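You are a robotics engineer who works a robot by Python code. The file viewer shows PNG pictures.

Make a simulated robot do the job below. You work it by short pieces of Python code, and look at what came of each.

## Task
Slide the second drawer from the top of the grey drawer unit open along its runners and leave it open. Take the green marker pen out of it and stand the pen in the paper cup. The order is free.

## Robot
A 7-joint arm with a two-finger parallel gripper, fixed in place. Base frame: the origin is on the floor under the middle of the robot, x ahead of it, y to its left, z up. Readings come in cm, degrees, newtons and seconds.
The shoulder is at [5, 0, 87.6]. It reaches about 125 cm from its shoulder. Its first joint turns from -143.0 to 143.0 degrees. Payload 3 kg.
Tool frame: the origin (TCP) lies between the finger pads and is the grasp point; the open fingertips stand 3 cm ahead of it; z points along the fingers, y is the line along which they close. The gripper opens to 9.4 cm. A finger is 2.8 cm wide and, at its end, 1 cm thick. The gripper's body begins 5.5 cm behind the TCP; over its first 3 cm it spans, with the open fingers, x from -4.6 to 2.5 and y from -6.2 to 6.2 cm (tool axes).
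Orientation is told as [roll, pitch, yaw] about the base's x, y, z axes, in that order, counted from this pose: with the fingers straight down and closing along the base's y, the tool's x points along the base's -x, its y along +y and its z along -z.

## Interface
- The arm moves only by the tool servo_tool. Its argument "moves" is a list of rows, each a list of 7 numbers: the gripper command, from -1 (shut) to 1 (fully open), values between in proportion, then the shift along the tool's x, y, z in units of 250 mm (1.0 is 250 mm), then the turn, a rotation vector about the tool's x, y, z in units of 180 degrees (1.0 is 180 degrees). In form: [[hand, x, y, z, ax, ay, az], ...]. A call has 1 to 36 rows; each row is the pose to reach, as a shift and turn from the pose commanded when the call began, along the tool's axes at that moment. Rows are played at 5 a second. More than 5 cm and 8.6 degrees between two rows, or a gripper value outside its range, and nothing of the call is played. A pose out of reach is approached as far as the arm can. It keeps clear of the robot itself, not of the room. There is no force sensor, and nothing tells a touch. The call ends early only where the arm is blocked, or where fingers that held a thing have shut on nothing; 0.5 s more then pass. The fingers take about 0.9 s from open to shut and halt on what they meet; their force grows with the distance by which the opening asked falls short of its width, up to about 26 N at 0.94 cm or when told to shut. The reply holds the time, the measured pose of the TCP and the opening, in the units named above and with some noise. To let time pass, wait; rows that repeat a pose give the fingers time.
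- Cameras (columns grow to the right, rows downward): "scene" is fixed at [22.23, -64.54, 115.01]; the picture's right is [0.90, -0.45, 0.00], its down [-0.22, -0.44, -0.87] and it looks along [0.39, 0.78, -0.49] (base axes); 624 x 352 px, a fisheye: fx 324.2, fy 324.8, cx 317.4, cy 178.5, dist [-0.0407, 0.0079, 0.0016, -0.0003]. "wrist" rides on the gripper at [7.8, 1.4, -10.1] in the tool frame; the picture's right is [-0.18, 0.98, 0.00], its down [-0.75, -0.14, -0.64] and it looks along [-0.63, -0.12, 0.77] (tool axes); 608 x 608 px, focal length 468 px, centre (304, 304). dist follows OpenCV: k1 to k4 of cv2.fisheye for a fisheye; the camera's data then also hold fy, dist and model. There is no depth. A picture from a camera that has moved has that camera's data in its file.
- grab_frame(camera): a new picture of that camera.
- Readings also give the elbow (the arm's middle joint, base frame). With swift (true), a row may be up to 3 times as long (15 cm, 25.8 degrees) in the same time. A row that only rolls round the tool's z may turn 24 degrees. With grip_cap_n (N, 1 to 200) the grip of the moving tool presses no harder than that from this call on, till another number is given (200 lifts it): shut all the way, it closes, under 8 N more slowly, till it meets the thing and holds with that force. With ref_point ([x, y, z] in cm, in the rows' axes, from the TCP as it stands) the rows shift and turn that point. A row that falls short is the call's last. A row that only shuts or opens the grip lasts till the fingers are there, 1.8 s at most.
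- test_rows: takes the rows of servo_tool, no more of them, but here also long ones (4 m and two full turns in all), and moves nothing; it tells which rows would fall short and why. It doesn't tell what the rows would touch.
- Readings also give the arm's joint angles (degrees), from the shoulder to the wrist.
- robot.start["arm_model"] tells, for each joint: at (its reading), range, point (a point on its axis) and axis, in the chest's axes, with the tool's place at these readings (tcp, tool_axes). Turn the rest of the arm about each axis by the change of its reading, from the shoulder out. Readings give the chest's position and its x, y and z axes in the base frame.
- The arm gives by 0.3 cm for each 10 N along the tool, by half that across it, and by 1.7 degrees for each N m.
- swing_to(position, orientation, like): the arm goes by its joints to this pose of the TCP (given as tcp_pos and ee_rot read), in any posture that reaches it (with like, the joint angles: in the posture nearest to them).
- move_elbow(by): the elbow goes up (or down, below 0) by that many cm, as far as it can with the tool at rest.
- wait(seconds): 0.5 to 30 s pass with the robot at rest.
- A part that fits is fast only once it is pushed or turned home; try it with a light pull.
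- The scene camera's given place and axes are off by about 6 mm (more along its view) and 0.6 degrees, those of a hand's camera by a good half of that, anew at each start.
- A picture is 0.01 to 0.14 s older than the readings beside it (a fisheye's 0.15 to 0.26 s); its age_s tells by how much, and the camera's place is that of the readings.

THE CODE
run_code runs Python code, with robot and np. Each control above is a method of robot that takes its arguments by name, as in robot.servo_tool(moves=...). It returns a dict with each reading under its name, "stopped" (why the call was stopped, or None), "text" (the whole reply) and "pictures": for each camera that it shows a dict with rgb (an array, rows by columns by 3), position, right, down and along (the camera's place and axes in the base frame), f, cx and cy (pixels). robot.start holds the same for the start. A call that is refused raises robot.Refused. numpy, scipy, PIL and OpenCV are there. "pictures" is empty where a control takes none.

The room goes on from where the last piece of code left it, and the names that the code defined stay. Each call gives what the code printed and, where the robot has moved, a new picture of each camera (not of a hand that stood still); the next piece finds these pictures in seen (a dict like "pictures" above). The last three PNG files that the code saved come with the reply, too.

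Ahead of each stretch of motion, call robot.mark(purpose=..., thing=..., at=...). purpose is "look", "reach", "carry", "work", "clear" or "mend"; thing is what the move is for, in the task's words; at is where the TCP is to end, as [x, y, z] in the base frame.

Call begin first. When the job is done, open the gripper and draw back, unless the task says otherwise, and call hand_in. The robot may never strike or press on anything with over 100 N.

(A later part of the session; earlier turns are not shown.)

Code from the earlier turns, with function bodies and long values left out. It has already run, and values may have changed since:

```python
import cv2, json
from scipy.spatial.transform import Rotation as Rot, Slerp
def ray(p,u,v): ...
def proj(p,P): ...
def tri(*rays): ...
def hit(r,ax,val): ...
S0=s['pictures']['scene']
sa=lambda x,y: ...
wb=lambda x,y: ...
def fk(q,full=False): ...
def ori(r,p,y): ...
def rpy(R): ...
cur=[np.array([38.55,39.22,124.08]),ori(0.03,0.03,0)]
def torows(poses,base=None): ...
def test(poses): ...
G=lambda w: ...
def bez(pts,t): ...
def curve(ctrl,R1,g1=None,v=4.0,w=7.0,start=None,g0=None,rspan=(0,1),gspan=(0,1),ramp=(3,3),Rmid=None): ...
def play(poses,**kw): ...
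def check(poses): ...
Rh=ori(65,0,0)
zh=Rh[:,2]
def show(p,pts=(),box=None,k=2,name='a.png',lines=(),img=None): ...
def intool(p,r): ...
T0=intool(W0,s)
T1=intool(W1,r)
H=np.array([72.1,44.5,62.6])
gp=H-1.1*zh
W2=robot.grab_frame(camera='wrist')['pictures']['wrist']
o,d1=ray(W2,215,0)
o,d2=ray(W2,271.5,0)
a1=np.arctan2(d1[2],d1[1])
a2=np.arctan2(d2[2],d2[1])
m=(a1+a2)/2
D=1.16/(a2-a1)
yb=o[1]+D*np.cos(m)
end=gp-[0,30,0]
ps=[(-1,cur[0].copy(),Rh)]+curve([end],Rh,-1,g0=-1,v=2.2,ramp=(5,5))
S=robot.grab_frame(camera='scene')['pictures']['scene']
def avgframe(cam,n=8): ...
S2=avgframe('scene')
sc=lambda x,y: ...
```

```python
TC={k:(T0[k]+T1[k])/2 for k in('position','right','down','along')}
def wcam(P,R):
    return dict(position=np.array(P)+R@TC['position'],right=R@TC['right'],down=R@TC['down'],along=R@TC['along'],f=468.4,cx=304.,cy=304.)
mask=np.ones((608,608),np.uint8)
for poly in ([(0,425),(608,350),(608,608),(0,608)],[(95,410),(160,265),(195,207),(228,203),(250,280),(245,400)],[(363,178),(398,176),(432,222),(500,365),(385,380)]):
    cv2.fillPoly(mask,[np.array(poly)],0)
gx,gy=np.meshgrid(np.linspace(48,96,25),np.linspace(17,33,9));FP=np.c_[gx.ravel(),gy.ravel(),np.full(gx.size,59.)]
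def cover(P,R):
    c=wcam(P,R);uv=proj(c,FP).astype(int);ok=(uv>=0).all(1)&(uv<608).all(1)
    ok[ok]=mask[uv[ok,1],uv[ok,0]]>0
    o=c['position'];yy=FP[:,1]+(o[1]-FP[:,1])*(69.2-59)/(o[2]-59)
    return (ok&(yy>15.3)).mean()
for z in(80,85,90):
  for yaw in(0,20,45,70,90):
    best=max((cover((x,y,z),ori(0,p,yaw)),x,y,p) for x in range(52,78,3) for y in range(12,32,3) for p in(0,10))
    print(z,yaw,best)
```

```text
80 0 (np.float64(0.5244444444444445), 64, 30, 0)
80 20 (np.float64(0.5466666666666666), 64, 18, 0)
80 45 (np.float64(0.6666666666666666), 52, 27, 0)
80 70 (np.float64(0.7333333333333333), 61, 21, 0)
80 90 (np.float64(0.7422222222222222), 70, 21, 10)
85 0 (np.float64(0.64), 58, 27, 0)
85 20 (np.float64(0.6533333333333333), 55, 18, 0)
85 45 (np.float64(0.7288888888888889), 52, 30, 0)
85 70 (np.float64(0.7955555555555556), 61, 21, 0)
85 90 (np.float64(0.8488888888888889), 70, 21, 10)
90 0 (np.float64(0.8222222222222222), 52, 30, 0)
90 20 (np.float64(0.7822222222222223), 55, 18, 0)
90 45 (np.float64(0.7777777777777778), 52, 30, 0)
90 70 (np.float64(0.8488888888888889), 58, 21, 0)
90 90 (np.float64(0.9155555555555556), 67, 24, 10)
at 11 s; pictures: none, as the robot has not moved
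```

```python
end=gp-[0,35,0]
robot.mark(purpose='work',thing='second drawer from the top',at=list(map(float,end)))
r=play(curve([end],Rh,v=1.6,ramp=(2,3)))
```

```text
time_s: 12.8
tcp_pos: [72.09, 8.65, 63.12]
ee_rot: [64.9, 0.1, 0.3]
gripper_width: 1.19
joint angles: [-23.0, 31.5, 27.0, 10.8, 53.3, 31.1, -54.9]
elbow: [57.13, -8.66, 95.19]
joints allow a turn about the tool's z of: [230.0, -120.0]
chest position: [0.02, 0.0, 96.12]
chest axes: [[1.0, 0.0004, -0.0001], [-0.0004, 1.0, 0.0], [0.0001, 0.0, 1.0]]
aim [72.1   8.5  63.06] [65.  0.  0.]
at 13 s; pictures: scene, wrist
```

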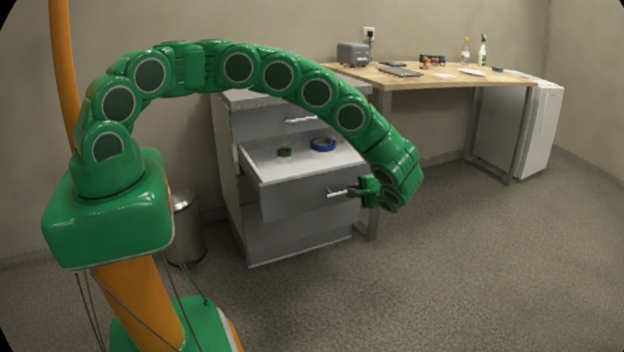

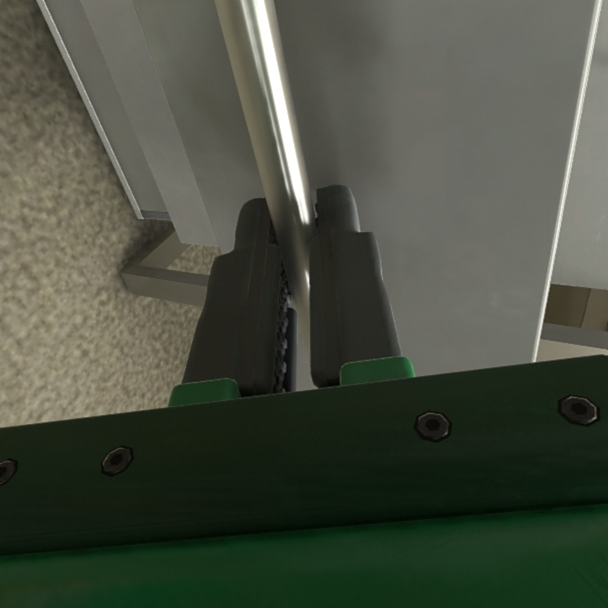

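```python
P0=cur[0].copy();hov=np.array([60,24,86.])
ps=[(G(4.0),P0,Rh)]+curve([P0-15*zh,(68,0,88),hov],ori(0,0,5),G(4.0),g0=G(4.0),rspan=(.12,1),v=4.0)
bar=np.array([72.1,9.7,62.55])
for g,P,R in ps:
    tips=np.array([P+R@[0,y,3] for y in(-3,3)]);print(P,R.T@(bar-P),tips[:,1].max().round(1),tips[:,2].min().round(1))
t=check(ps);print(t);assert 'every row' in t
robot.mark(purpose='clear',thing='handle of the second drawer from the top',at=list(map(float,P0)))
r=play(ps[:1])
robot.mark(purpose='reach',thing='green marker pen',at=list(map(float,hov)))
r=play(ps[1:])
W3=avgframe('wrist',4);show(W3)
```

```text
[72.1   8.5  63.06] [0.   0.04 1.3 ] 12.5 59.1
[72.09  7.63 63.5 ] [-0.01  0.01  2.28] 11.6 59.5
[72.04  5.96 64.54] [-0.06 -0.22  4.23] 9.9 60.6
[71.84  3.77 66.49] [-0.26 -1.01  7.04] 7.8 62.5
[71.3   1.74 69.78] [-0.82 -2.32 10.5 ] 5.8 65.7
[70.41  1.1  73.52] [-1.73 -3.9  13.38] 5.3 69.3
[69.28  1.88 77.05] [-2.85 -5.46 15.54] 6.1 72.8
[68.1   3.58 79.85] [-3.99 -6.75 17.07] 7.8 75.6
[66.91  5.83 82.01] [-5.1  -7.81 18.26] 10.0 77.8
[65.72  8.46 83.65] [-6.17 -8.77 19.3 ] 12.5 79.6
[64.51 11.42 84.85] [-7.23 -9.72 20.28] 15.3 81.0
[63.23 14.77 85.67] [ -8.3  -10.82  21.28] 18.4 82.1
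[61.9  18.43 86.09] [ -9.37 -12.25  22.29] 21.8 82.8
[60.94 21.21 86.14] [-10.11 -13.61  22.94] 24.4 83.0
[60.31 23.07 86.07] [-10.58 -14.69  23.3 ] 26.1 83.0
[60. 24. 86.] [-10.81 -15.3   23.45] 27.0 83.0
every row is in reach
time_s: 13.6
tcp_pos: [72.21, 8.55, 63.11]
ee_rot: [64.9, 0.1, 0.3]
gripper_width: 3.98
joint angles: [-23.0, 31.5, 26.9, 10.8, 53.3, 31.1, -54.7]
elbow: [57.13, -8.66, 95.19]
joints allow a turn about the tool's z of: [230.0, -120.0]
chest position: [0.02, 0.0, 96.12]
chest axes: [[1.0, 0.0004, -0.0001], [-0.0004, 1.0, 0.0], [0.0001, 0.0, 1.0]]
aim [72.1   8.5  63.06] [65.  0.  0.]
time_s: 17.4
tcp_pos: [60.11, 24.05, 86.09]
ee_rot: [-0.1, 0.0, 4.8]
gripper_width: 3.98
joint angles: [-17.7, 12.7, -7.2, 24.4, 16.1, 14.9, 10.2]
elbow: [44.0, 19.84, 131.62]
joints allow a turn about the tool's z of: [170.0, -210.0]
chest position: [0.02, 0.01, 96.12]
chest axes: [[1.0, 0.0004, -0.0001], [-0.0004, 1.0, -0.0001], [0.0001, 0.0001, 1.0]]
aim [60. 24. 86.] [0. 0. 5.]
at 17 s; pictures: scene, wrist, a.png
```

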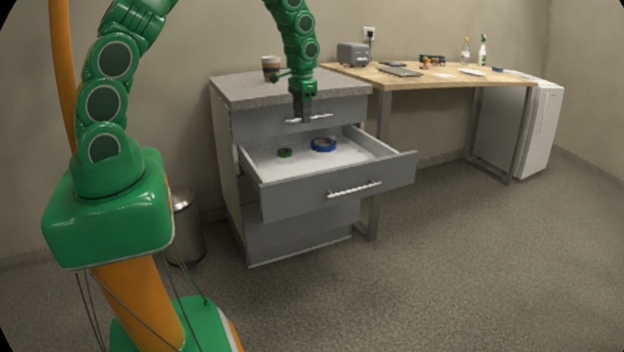

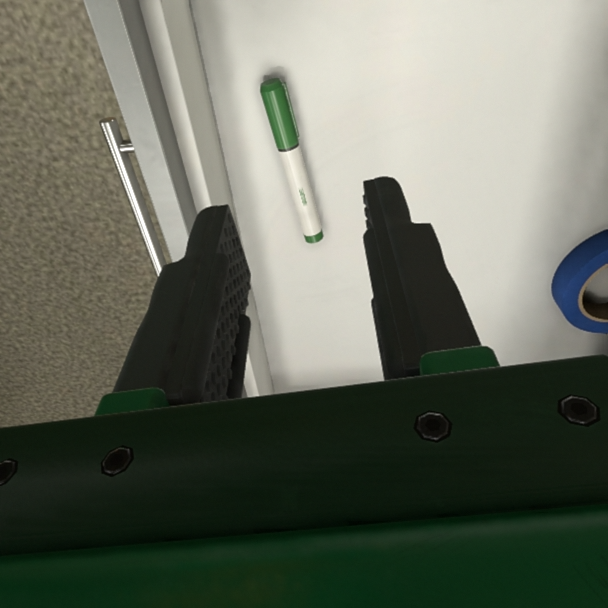

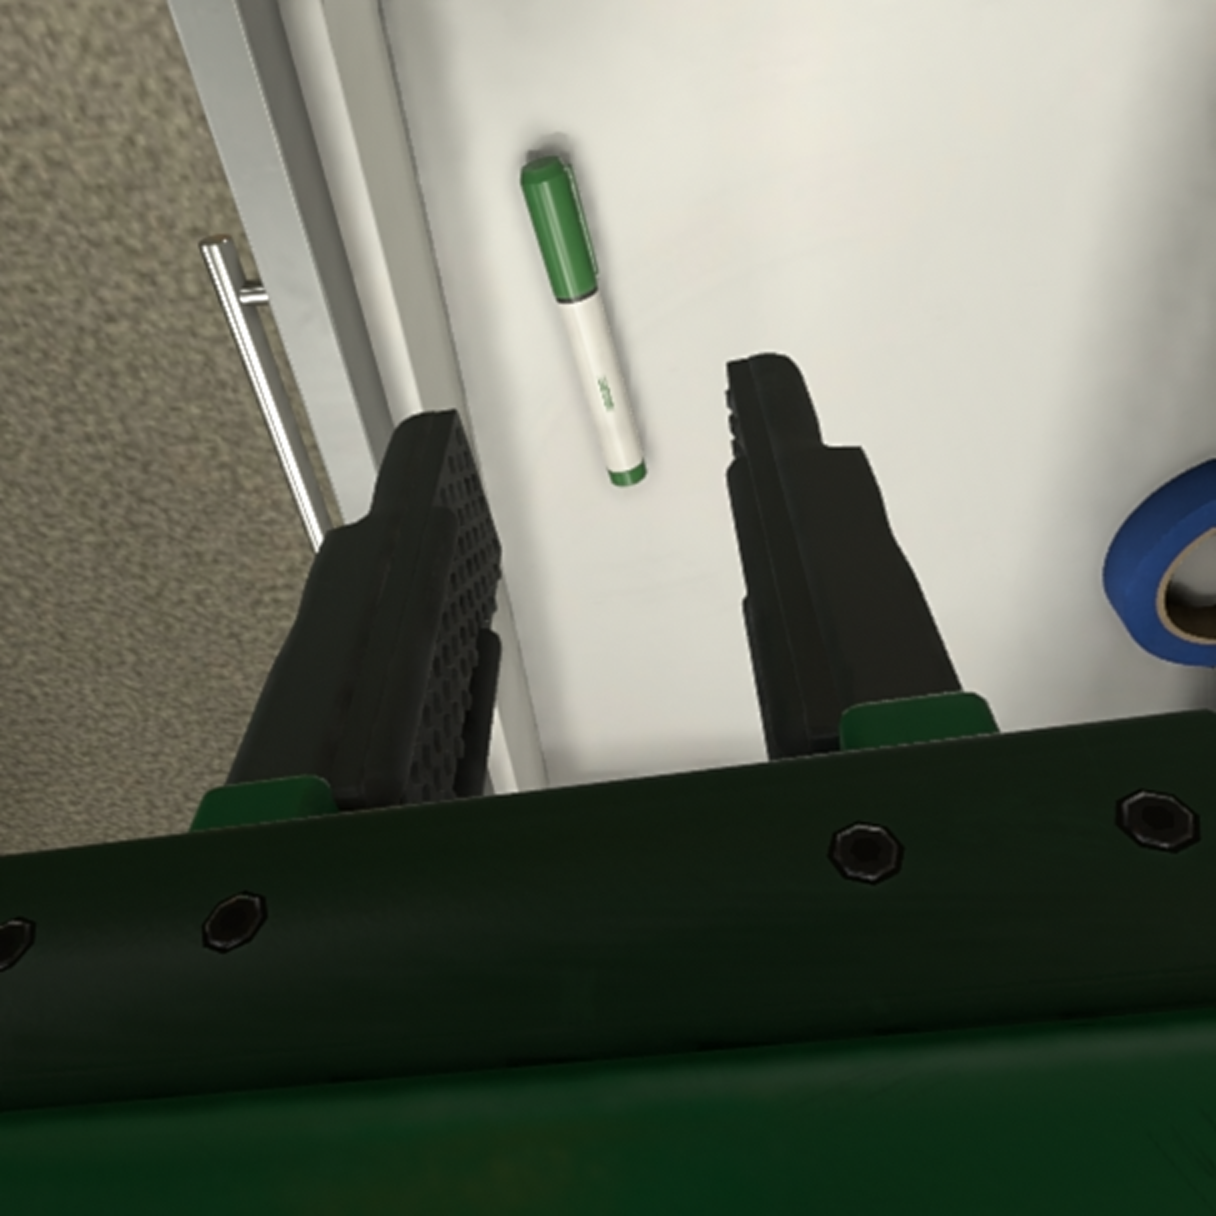

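```python
w3=lambda x,y:ray(W3,(x+.5)/2-.5,(y+.5)/2-.5)
print(W3['position'])
for z in(57.5,58.5,59.5):
    a,b=hit(w3(541,165),2,z),hit(w3(628,477),2,z);print(z,a,b,np.linalg.norm(a-b),'dia',np.linalg.norm(hit(w3(559,312),2,z)-hit(w3(601,300),2,z)),np.linalg.norm(hit(w3(536,235),2,z)-hit(w3(581,222),2,z)))
print('handle end',hit(w3(215,242),2,62.55),hit(w3(318,520),2,62.55))
print('front top outer',hit(w3(168,0),2,69.2),hit(w3(340,520),2,69.2),'inner',hit(w3(232,0),2,69.2),hit(w3(376,465),2,69.2))
for z in(57,58):print('floor edge',hit(w3(381,0),2,z),hit(w3(548,785),2,z))
for z in(65,66,67):print('box top',hit(w3(278,0),2,z),hit(w3(322,0),2,z),hit(w3(418,405),2,z))
S3=avgframe('scene');show(S3,box=(225,45,425,225),k=6)
```

```text
[52.16 24.85 96.25]
57.5 [61.89 21.18 57.5 ] [76.22 23.32 57.5 ] 14.489764134440843 dia 1.868328029826551 1.8993377746166407
58.5 [61.64 21.27 58.5 ] [75.6  23.36 58.5 ] 14.115834737423024 dia 1.8201131129278054 1.8503226062394373
59.5 [61.39 21.37 59.5 ] [74.98 23.4  59.5 ] 13.74190534040519 dia 1.771898196029055 1.8013074378622362
handle end [62.01  9.81 62.55] [73.95  9.92 62.55]
front top outer [54.34 13.77 69.2 ] [69.72 13.63 69.2 ] inner [54.49 15.32 69.2 ] [67.67 15.45 69.2 ]
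floor edge [56.06 16.28 57.  ] [99.22 16.14 57.  ]
floor edge [55.96 16.5  58.  ] [98.02 16.37 58.  ]
box top [54.98 15.14 65.  ] [55.1  16.37 65.  ] [67.73 16.19 65.  ]
box top [54.89 15.45 66.  ] [55.01 16.64 66.  ] [67.24 16.46 66.  ]
box top [54.8  15.76 67.  ] [54.91 16.91 67.  ] [66.74 16.74 67.  ]
at 17 s; pictures: a.png
```

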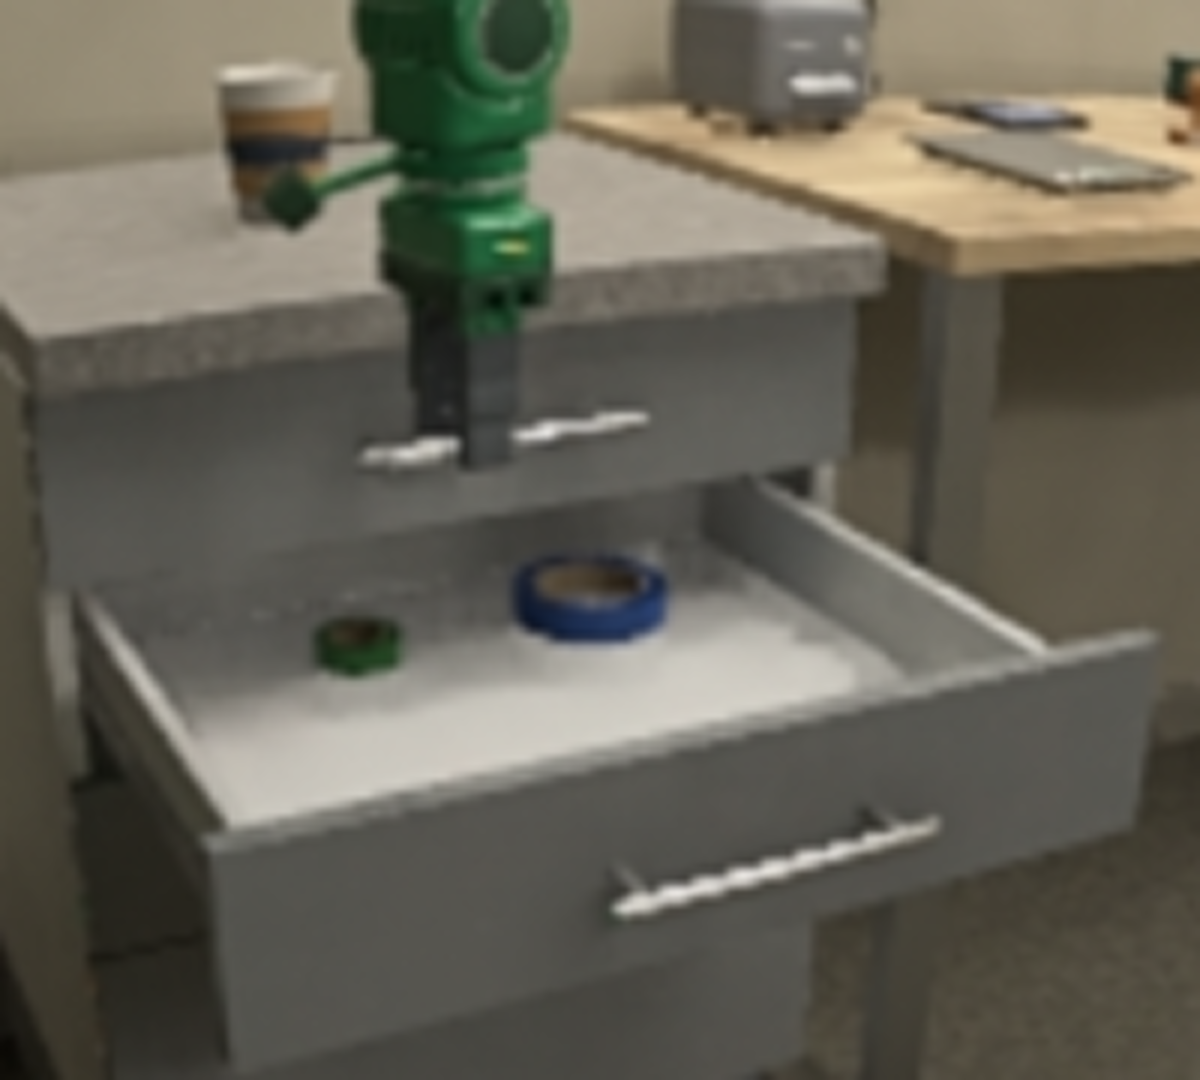

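```python
for uv in((604,355),(304,390),(0,428),(497,352),(97,400)):print(uv,hit(ray(T1,*uv),0,2.5),hit(ray(T1,*uv),2,-5.5))
cap=np.array([61.64,21.27,58.5]);tail=np.array([75.6,23.36,58.5]);ax=(tail-cap)/np.linalg.norm(tail-cap)
yaw=np.degrees(np.arctan2(ax[1],ax[0]));Rg=ori(-8,0,yaw);print(yaw,Rg)
gpt=cap+2.2*ax;tcpg=gpt-2.55*Rg[:,2];print(tcpg)
for cy_ in(35,49,65):
  for pit in(-72,):
    Rc=ori(0,pit,cy_);print(Rc[:,2],Rc[:,0])
    print(test([(tcpg-9*Rg[:,2],Rg),(tcpg,Rg),((62,24,90),ori(0,-15,15)),((60,45,112),ori(0,-55,35)),((67,72,113),Rc),((67,72,97),Rc)]))
```

```text
(604, 355) [ 2.5   4.45 -5.51] [ 2.49  4.46 -5.5 ]
(304, 390) [ 2.5   0.35 -5.49] [ 2.52  0.35 -5.5 ]
(0, 428) [ 2.5  -4.53 -5.51] [ 2.49 -4.54 -5.5 ]
(497, 352) [ 2.5   3.15 -5.22] [ 2.81  3.04 -5.5 ]
(97, 400) [ 2.5  -3.01 -5.18] [ 2.85 -2.71 -5.5 ]
8.514709063757449 [[-0.99 -0.15  0.02]
 [-0.15  0.98 -0.14]
 [ 0.   -0.14 -0.99]]
[63.76 21.95 61.03]
[ 0.78  0.55 -0.31] [-0.25 -0.18 -0.95]
every row is in reach
[ 0.62  0.72 -0.31] [-0.2  -0.23 -0.95]
every row is in reach
[ 0.4   0.86 -0.31] [-0.13 -0.28 -0.95]
every row is in reach
at 17 s; pictures: scene, wrist
```

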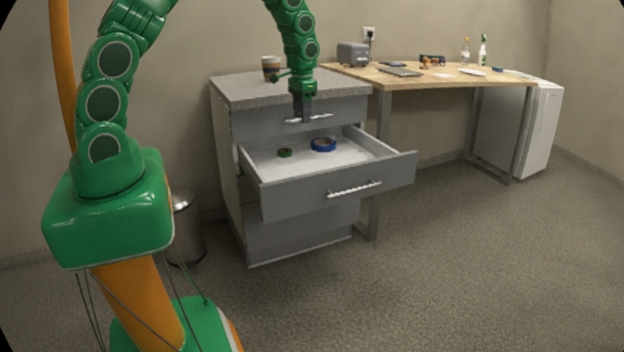

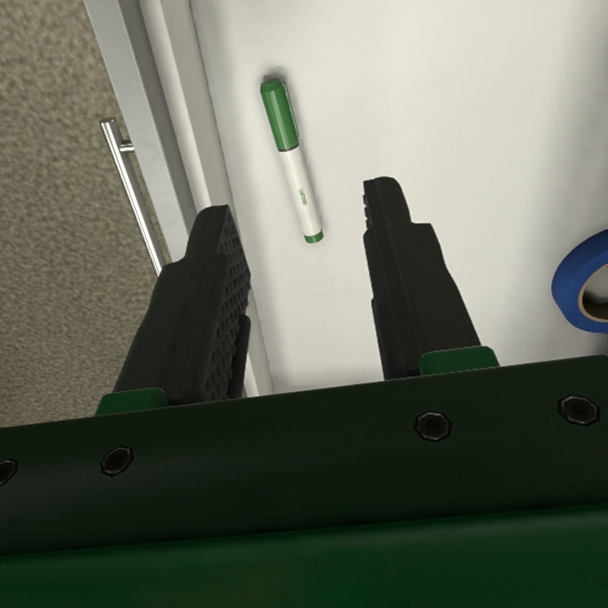

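```python
Rg=ori(-4,0,yaw);tcpg=gpt-2.4*Rg[:,2];pre=tcpg-7*Rg[:,2]
ps=curve([pre-8*Rg[:,2],pre],Rg,G(3.5),v=3.5,ramp=(2,3),rspan=(0,.8),gspan=(0,.2))
robot.mark(purpose='reach',thing='green marker pen',at=list(map(float,tcpg)))
r=play(ps)
W4=avgframe('wrist',6);show(W4)
```

```text
time_s: 19.5
tcp_pos: [63.65, 22.05, 67.75]
ee_rot: [-3.9, 0.1, 8.6]
gripper_width: 3.58
joint angles: [-13.0, 19.8, -10.3, 22.4, 12.9, 10.5, 11.0]
elbow: [51.84, 21.19, 115.62]
joints allow a turn about the tool's z of: [160.0, -200.0]
chest position: [0.02, 0.01, 96.12]
chest axes: [[1.0, 0.0004, -0.0001], [-0.0004, 1.0, -0.0001], [0.0001, 0.0001, 1.0]]
aim [63.72 22.24 67.88] [-4.    0.    8.51]
at 19 s; pictures: scene, wrist, a.png
```

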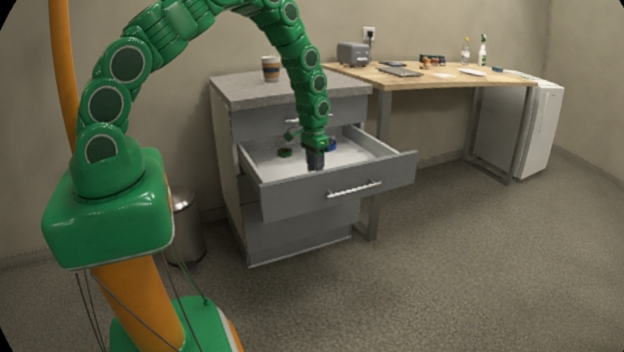

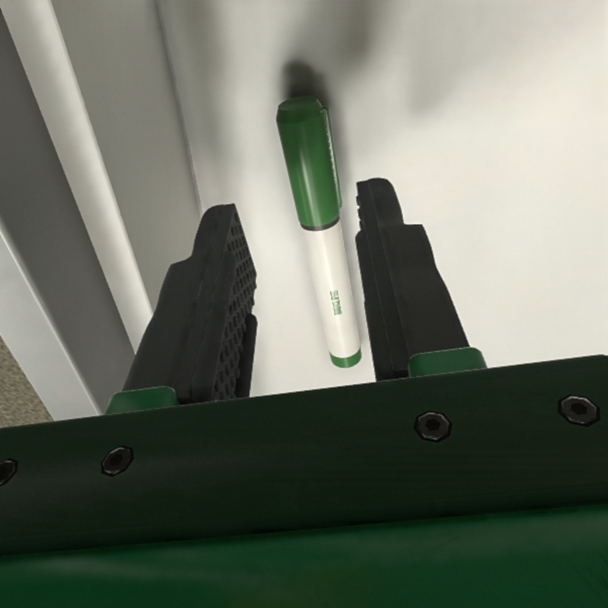

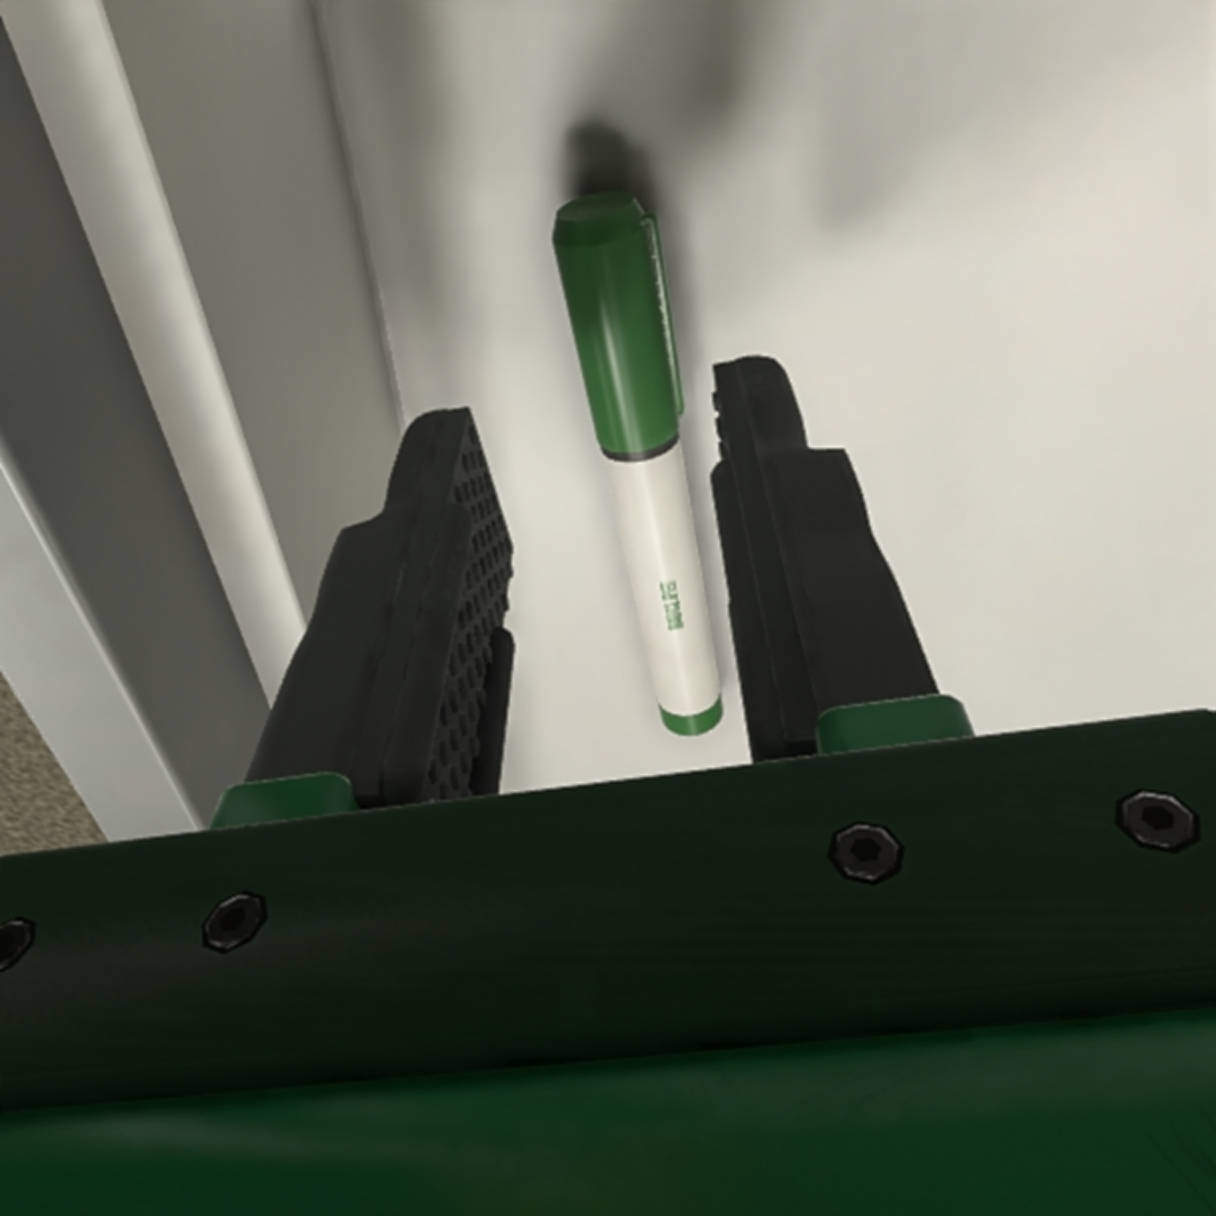

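```python
show(W3,box=(240,60,350,260),k=6,name='a.png');show(W4,box=(255,80,385,380),k=4,name='b.png')
w4=lambda x,y:ray(W4,(x+.5)/2-.5,(y+.5)/2-.5)
for n,a,b in(('ring top',(577,300),(640,457)),('text start',(602,378),(668,582)),('text end',(609,410),(676,629)),('tail band',(627,471),(691,715)),('tail end',(629,486),(694,735)),('cap end centre',(541,162),(597,208))):
    print(n,tri(w3(*a),w4(*b)))
print(W4['position'])
for z in(57.5,58,58.5,59,59.5,60):
    print(z,np.linalg.norm(hit(w3(541,162),2,z)-hit(w3(629,486),2,z+.9)),np.linalg.norm(hit(w4(597,208),2,z)-hit(w4(694,735),2,z+.9)))
```

```text
ring top (array([66.03, 22.21, 60.78]), [0.05, 0.05])
text start (array([69.31, 22.83, 60.89]), [0.04, 0.04])
text end (array([70.76, 23.01, 60.91]), [0.07, 0.07])
tail band (array([73.81, 23.47, 60.87]), [0.03, 0.03])
tail end (array([74.56, 23.53, 60.92]), [0.07, 0.07])
cap end centre (array([61.03, 21.51, 60.51]), [0.04, 0.04])
[55.61 23.1  77.88]
57.5 14.569636286383929 15.581189839355549
58 14.375162137064871 15.175819537360008
58.5 14.18069851399485 14.77048816590611
59 13.986245856242174 14.36519902041042
59.5 13.791804627611686 13.959955778619154
60 13.597375318409615 13.554762557646582
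at 19 s; pictures: a.png, b.png
```

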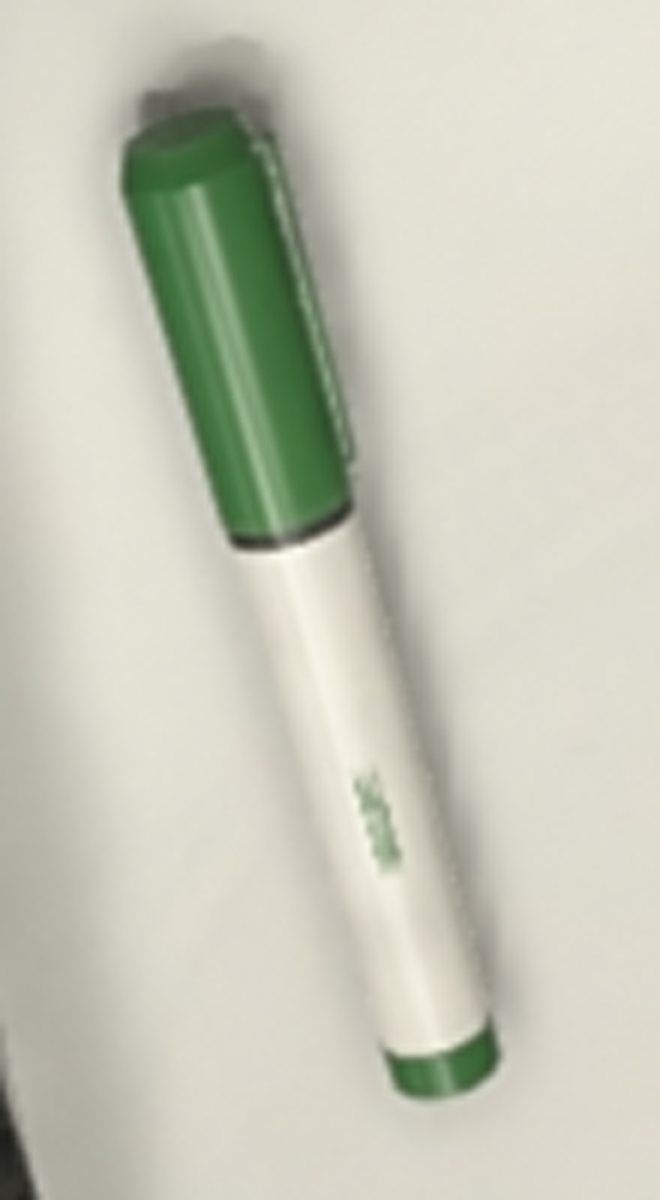

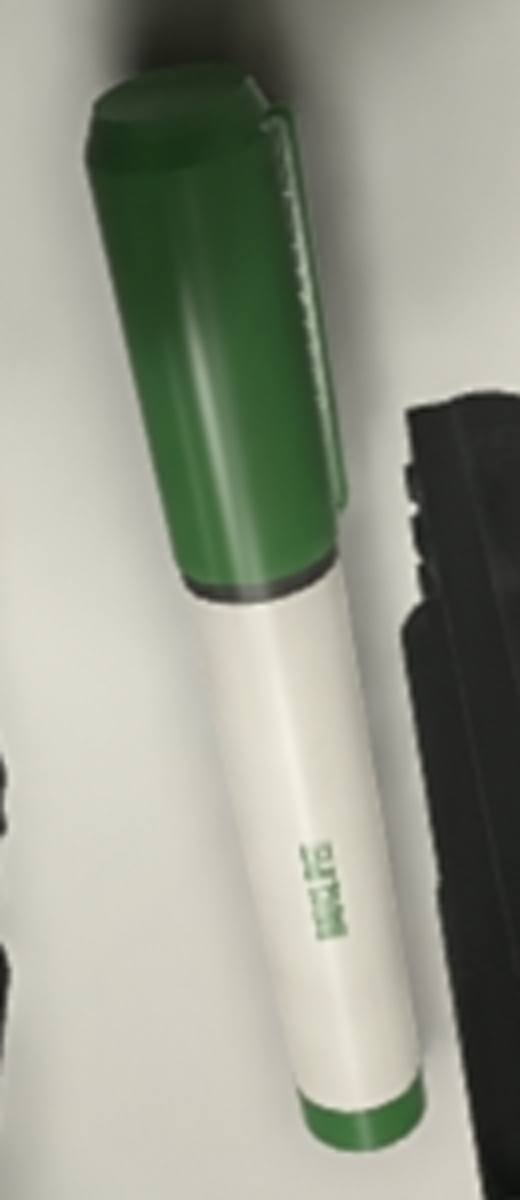

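```python
cap=hit(w4(597,208),2,59.95);tail=hit(w4(694,735),2,60.8);tail[2]=59.95;ax=(tail-cap)/np.linalg.norm(tail-cap)
yaw=np.degrees(np.arctan2(ax[1],ax[0]));print(cap,tail,yaw)
Rg=ori(-4,0,yaw);gpt=cap+2.2*ax+0.15*Rg[:,1];tcpg=gpt-2.42*Rg[:,2]
ps=curve([tcpg-2.5*Rg[:,2],tcpg],Rg,v=2.0,ramp=(1,3))+[(-1,tcpg,Rg)]
robot.mark(purpose='reach',thing='green marker pen',at=list(map(float,tcpg)))
r=play(ps,grip_cap_n=18)
W5=avgframe('wrist',4);show(W5,[cap,tail,gpt])
```

```text
[61.21 21.5  59.95] [74.66 23.6  59.95] 8.877754725761958
time_s: 21.5
tcp_pos: [63.39, 22.0, 62.37]
ee_rot: [-3.9, 0.1, 9.1]
gripper_width: 1.9
joint angles: [-11.8, 21.8, -11.2, 21.9, 12.2, 9.1, 12.2]
elbow: [53.1, 21.33, 111.54]
joints allow a turn about the tool's z of: [160.0, -200.0]
chest position: [0.02, 0.01, 96.12]
chest axes: [[1.0, 0.0004, -0.0001], [-0.0004, 1.0, -0.0001], [0.0001, 0.0001, 1.0]]
aim [63.33 22.15 62.35] [-4.    0.    8.88]
at 22 s; pictures: scene, wrist, a.png
```

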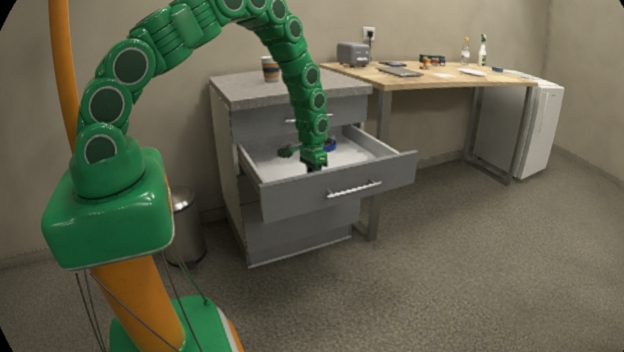

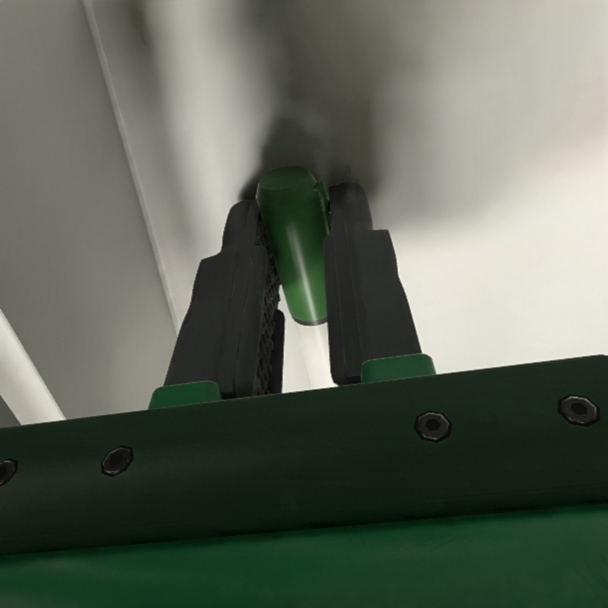

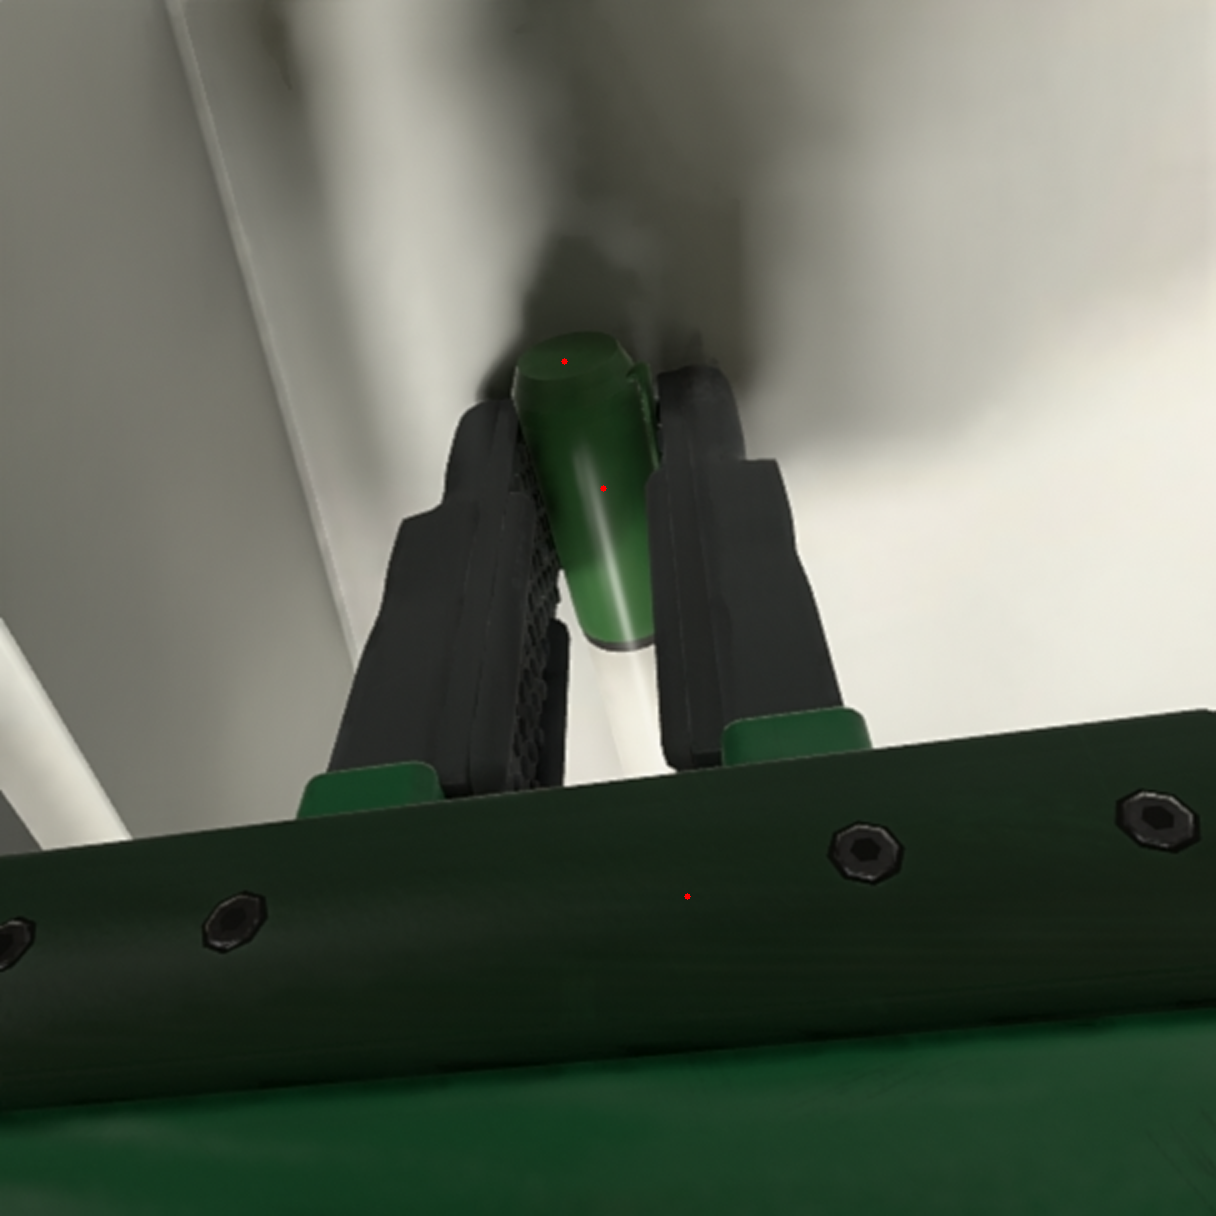

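```python
from scipy.optimize import least_squares
pa=lambda x,y:(180+(x+.5)/5-.5,30+(y+.5)/5-.5)
p3=lambda x,y:(225+(x+.5)/6-.5,45+(y+.5)/6-.5)
known=[((62.0,44.7,62.55),pa(537,620)),((81.8,44.7,62.55),pa(758,578)),((62.0,44.7,37.5),pa(544,893)),((81.8,44.7,37.5),pa(748,842)),
((62.0,9.8,62.55),p3(616,908)),((81.8,9.8,62.55),p3(937,823)),((60.3,21.5,83.1),p3(487,467))]
def scam(x):
    q=dict(S0);Rr=Rot.from_rotvec(np.radians(x[3:])).as_matrix();q['position']=S0['position']+x[:3]
    for k in('right','down','along'):q[k]=Rr@S0[k]
    return q
f=lambda x:np.r_[((proj(scam(x),[k[0] for k in known])-[k[1] for k in known])/0.5).ravel(),x[:3]/0.6,x[3:]/0.5]
o=least_squares(f,np.zeros(6));print(o.x,o.fun);SC=scam(o.x)
print('corner',hit(ray(SC,*pa(257,360)),1,45.7),hit(ray(SC,*pa(962,276)),1,45.7),tri(ray(SC,*pa(257,360)),wb(240,172)))
pc=lambda x,y:(245+(x+.5)/20-.5,45+(y+.5)/20-.5)
for z in(86,86.5,87):
    b=hit(ray(SC,*pc(535,722)),2,z);print(b,hit(ray(SC,*pc(527,240)),1,b[1]),'wrist base edge',hit(wb(838,705),2,z))
Rc=ori(0,-72,45);GP=np.array([0,-0.1,2.42]);TL=np.array([-11.4,-0.1,2.42])
stop=np.array([65.5,56,113.5])-Rc@GP
cup=np.array([66.5,71.5,98.]);th=np.linspace(0,2*np.pi,9)
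print(proj(wcam(stop,Rc),cup+4.4*np.c_[np.cos(th),np.sin(th),0*th]))
P0=cur[0].copy()
ps=curve([P0-30*Rg[:,2],(62,32,113),stop],Rc,v=4.0,rspan=(.15,.95),ramp=(4,4))
for g,P,R in ps:print(P,P+R@TL)
print(check(ps))
```

```text
[-0.18  0.07 -0.48  0.62 -0.34  0.34] [-1.48  1.18 -0.79  0.69  1.06 -1.07  1.02 -1.93  0.94  0.93 -1.11  1.32  0.25 -1.35 -0.3   0.11 -0.8   1.23 -0.68  0.67]
corner [42.35 45.7  86.53] [101.72  45.7   86.67] (array([42.13, 45.54, 86.53]), [0.2, 0.2])
[67.4  75.91 86.  ] [67.61 75.91 97.34] wrist base edge [65.56 67.41 86.  ]
[66.61 73.45 86.5 ] [66.81 73.45 97.64] wrist base edge [65.2  67.13 86.5 ]
[65.81 70.99 87.  ] [66.01 70.99 97.94] wrist base edge [64.84 66.86 87.  ]
[[ 415.99 -182.  ]
 [ 476.85 -183.51]
 [ 556.04 -218.55]
 [ 626.55 -280.49]
 [ 639.49 -342.89]
 [ 557.08 -349.62]
 [ 445.38 -287.47]
 [ 396.34 -218.01]
 [ 415.99 -182.  ]]
[63.32 22.21 63.11] [74.63 23.7  60.7 ]
[63.3  22.32 64.63] [74.61 23.81 62.22]
[63.28 22.52 66.9 ] [74.58 24.01 64.49]
[63.23 22.82 69.92] [74.54 24.32 67.51]
[63.18 23.29 73.69] [74.5  24.88 71.45]
[63.11 23.86 77.44] [74.49 25.82 75.84]
[63.05 24.54 81.17] [74.42 26.94 80.4 ]
[62.98 25.37 84.88] [74.27 28.24 85.08]
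[62.91 26.37 88.54] [74.   29.7  89.85]
[62.85 27.55 92.13] [73.6  31.31 94.61]
[62.81 28.91 95.51] [73.08 33.02 99.16]
[62.77 30.47 98.72] [ 72.46  34.85 103.51]
[ 62.76  32.32 101.79] [ 71.74  36.86 107.66]
[ 62.77  34.52 104.72] [ 70.94  39.15 111.62]
[ 62.82  37.15 107.44] [ 70.11  41.77 115.28]
[ 62.92  40.15 109.77] [ 69.32  44.68 118.39]
[ 63.07  43.45 111.63] [ 68.63  47.84 120.88]
[ 63.27  46.99 112.98] [ 68.1   51.21 122.71]
[ 63.46  49.94 113.7 ] [ 67.81  54.03 123.71]
[ 63.63  52.18 114.05] [ 67.81  56.23 124.14]
[ 63.74  53.69 114.2 ] [ 67.93  57.74 124.29]
[ 63.8   54.44 114.25] [ 67.99  58.49 124.34]
every row is in reach
at 22 s; pictures: scene, wrist
```

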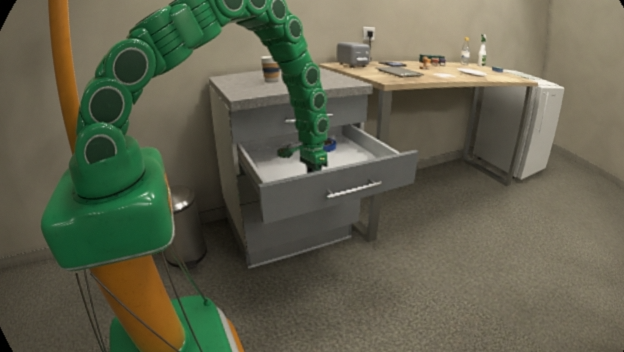

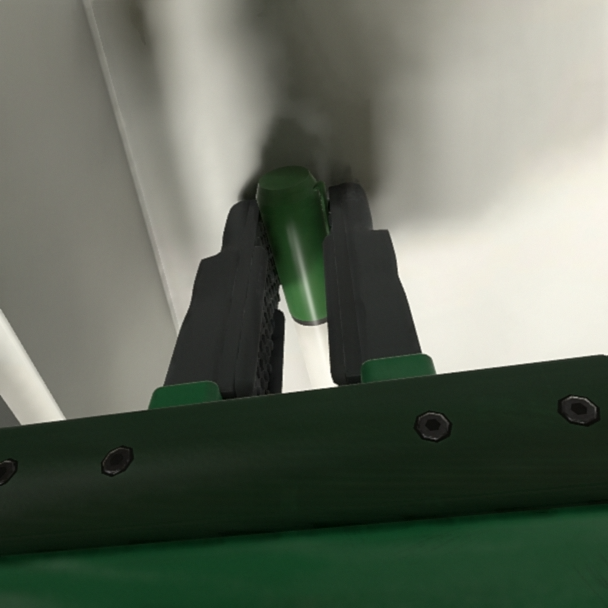

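```python
def ik_path(ps,q0):
    q=np.array(q0,float);out=[];sc_=np.array([1,3,2,4,1,3,1.])
    for g,P,R in ps:
        qq=q.copy()
        def f(x):
            p,T=fk(x);return np.r_[p-P,np.degrees(Rot.from_matrix(R.T@T).as_rotvec()),0.03*(x-qq)*sc_]
        q=least_squares(f,q).x;out.append(q)
    return np.array(out)
cup=np.array([66.0,71.0,98.])
for yw in(-45,-60,-75,-90,-110):
    Rc=ori(0,72,yw);stop=np.array([65,55,113.5])-Rc@GP
    ps=curve([P0-30*Rg[:,2],(62,30,113),stop],Rc,v=4.0,rspan=(.14,1),ramp=(4,4))
    more=[(-1,cup+[0,0,14]-Rc@GP,Rc),(-1,cup+[0,0,0]-Rc@GP,Rc)]
    print(yw,len(ps),check(ps+more))
    print(ik_path(ps+more,r['joint angles'])[[8,14,-3,-2,-1]])
    print(proj(wcam(stop,Rc),[cup,cup-[0,0,11]]))
```

```text
-45 22 would fall short: row 14, 15, 16, 17, 18, 19, 20, 21, 22, 23, 24 (row 14: joint 6 at its end (1 is at the shoulder); short by 0.5 cm and 1.0 degrees; no clear posture reaches the last pose from here; it does with the tool turned by [20.0, 10.0, -20.0] degrees about the base axes)
[[-15.49  19.05  -2.83  11.57  13.27  30.45  21.63]
 [-22.58  21.87   5.91   1.14  48.28  45.55  68.22]
 [-28.69  22.35   6.48   2.48  70.86  39.45  93.66]
 [-37.    22.87   6.4    2.3   69.81  35.74  95.04]
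 [-36.82  25.76   6.19   2.17  68.72  34.84  87.03]]
[[509.74 238.61]
 [485.64 318.36]]
-60 22 would fall short: row 23, 24 (row 23: the arm can't take that pose from this posture; short by 6.2 cm and 0.0 degrees; no clear posture reaches the last pose from here; it does with the tool turned by [11.0, 2.0, -10.0] degrees about the base axes)
[[-14.94  18.72  -2.19  12.05  15.79  29.89  23.8 ]
 [-19.73  19.13   5.09   6.47  43.19  39.77  62.29]
 [-28.26  22.28   6.46   2.29  69.77  35.47  98.65]
 [-37.19  22.84   6.34   2.05  68.21  31.62 100.46]
 [-36.94  25.92   6.17   2.11  69.1   30.59  91.72]]
[[453.23 216.05]
 [442.3  297.21]]
-75 23 every row is in reach
[[-14.41  18.53  -2.    12.91  17.04  28.17  24.37]
 [-16.72  17.01   4.29  11.12  39.33  34.27  54.38]
 [-28.52  20.81   6.46   4.71  66.02  30.44  98.06]
 [-38.17  22.77   6.18   1.68  64.8   27.4  107.09]
 [-37.87  26.1    6.09   1.87  68.17  26.15  97.27]]
[[396.5  205.93]
 [397.71 286.57]]
-90 25 every row is in reach
[[-14.05  18.55  -2.19  13.77  17.14  26.03  23.71]
 [-14.61  16.07   3.61  13.95  36.38  29.95  46.93]
 [-29.04  16.72   7.38  13.48  66.75  22.24  81.22]
 [-39.87  22.38   5.77   1.74  58.82  22.85 114.82]
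 [-39.64  26.3    5.84   1.3   64.72  21.5  105.33]]
[[341.08 207.08]
 [353.54 285.84]]
-110 26 every row is in reach
[[-13.63  18.24  -1.81  14.76  18.95  24.08  24.32]
 [-13.68  15.13   4.17  16.89  38.07  24.82  43.44]
 [-38.69  14.53  15.46  19.76  78.82  12.49  57.17]
 [-44.66  19.71   6.42   6.5   51.29  14.13 117.52]
 [-44.24  25.1    6.07   3.39  57.99  13.81 113.05]]
[[271.12 224.68]
 [297.63 299.32]]
at 22 s; pictures: scene, wrist
```

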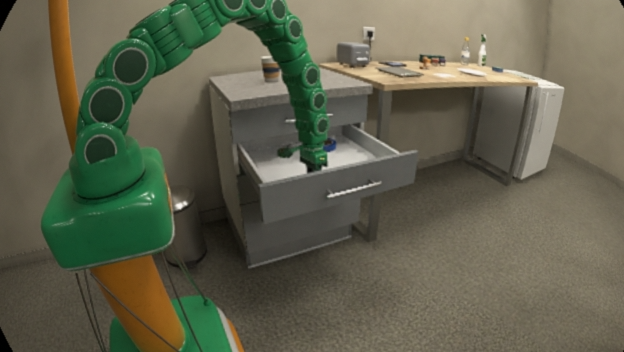

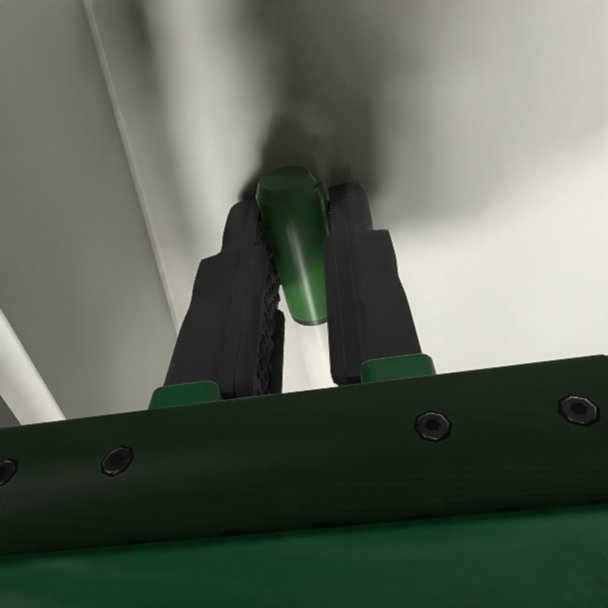

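```python
Rs=ori(0,66,-72);stop=np.array([65.3,55,112.5])-Rs@GP
print(proj(wcam(stop,Rs),cup+4.4*np.c_[np.cos(th),np.sin(th),0*th]).T,proj(wcam(stop,Rs),cup-[0,0,11.5]))
ps=curve([P0-30*Rg[:,2],(63,30,110),stop],Rs,v=4.0,w=6.5,rspan=(.14,1),ramp=(4,4))
for g,P,R in ps:
    tl=P+R@TL;print(P,tl)
    assert not(tl[1]>39 and tl[2]<93) and not(tl[1]<19.5 and tl[2]<72)
Rc=ori(0,72,-90)
t=check(ps+[(-1,cup+[0,0,14]-Rc@GP,Rc),(-1,cup-Rc@GP,Rc)]);print(t);assert 'every row' in t
robot.mark(purpose='carry',thing='green marker pen',at=[66.0,70.0,100.0])
r=play(ps)
W6=avgframe('wrist',8);show(W6);S6=avgframe('scene');show(S6,box=(200,0,380,120),k=7,name='b.png')
```

```text
[[464.63 450.47 409.52 365.35 340.31 349.12 390.35 439.9  464.63]
 [170.85 135.9  120.75 131.53 162.28 197.71 216.96 205.69 170.85]] [[398.72 251.23]]
[63.32 22.2  63.11] [74.63 23.7  60.7 ]
[63.31 22.32 64.63] [74.61 23.81 62.22]
[63.28 22.5  66.9 ] [74.59 24.   64.49]
[63.25 22.79 69.93] [74.56 24.28 67.52]
[63.22 23.21 73.7 ] [74.51 24.43 71.07]
[63.2  23.73 77.47] [74.4  24.37 74.32]
[63.19 24.36 81.2 ] [74.21 24.33 77.41]
[63.19 25.06 84.59] [73.93 24.36 80.11]
[63.21 25.82 87.66] [73.57 24.52 82.48]
[63.24 26.67 90.51] [73.14 24.82 84.63]
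[63.29 27.62 93.19] [72.64 25.29 86.63]
[63.36 28.69 95.75] [72.08 25.96 88.52]
[63.44 29.91 98.2 ] [71.48 26.86 90.32]
[ 63.56  31.31 100.54] [70.84 28.02 92.05]
[ 63.7   32.92 102.77] [70.18 29.47 93.71]
[ 63.88  34.77 104.88] [69.51 31.26 95.3 ]
[ 64.1   36.9  106.85] [68.85 33.41 96.8 ]
[ 64.38  39.37 108.65] [68.23 35.98 98.19]
[ 64.71  42.24 110.28] [67.65 39.04 99.46]
[ 65.13  45.61 111.7 ] [ 67.15  42.7  100.6 ]
[ 65.49  48.5  112.58] [ 66.88  45.83 101.32]
[ 65.78  50.7  113.09] [ 66.77  48.21 101.75]
[ 65.98  52.18 113.37] [ 66.74  49.8  101.98]
[ 66.08  52.93 113.48] [ 66.73  50.59 102.09]
every row is in reach
time_s: 26.7
tcp_pos: [66.02, 53.18, 113.72]
ee_rot: [-0.1, 65.8, -72.0]
gripper_width: 1.9
joint angles: [-32.6, 17.0, 8.4, 12.4, 56.2, 27.4, 80.7]
elbow: [51.11, 17.79, 130.89]
joints allow a turn about the tool's z of: [90.0, -310.0]
chest position: [0.02, 0.01, 96.12]
chest axes: [[1.0, 0.0004, -0.0001], [-0.0004, 1.0, -0.0001], [0.0001, 0.0001, 1.0]]
aim [ 66.08  52.93 113.48] [  0.  66. -72.]
at 27 s; pictures: scene, wrist, a.png, b.png
```

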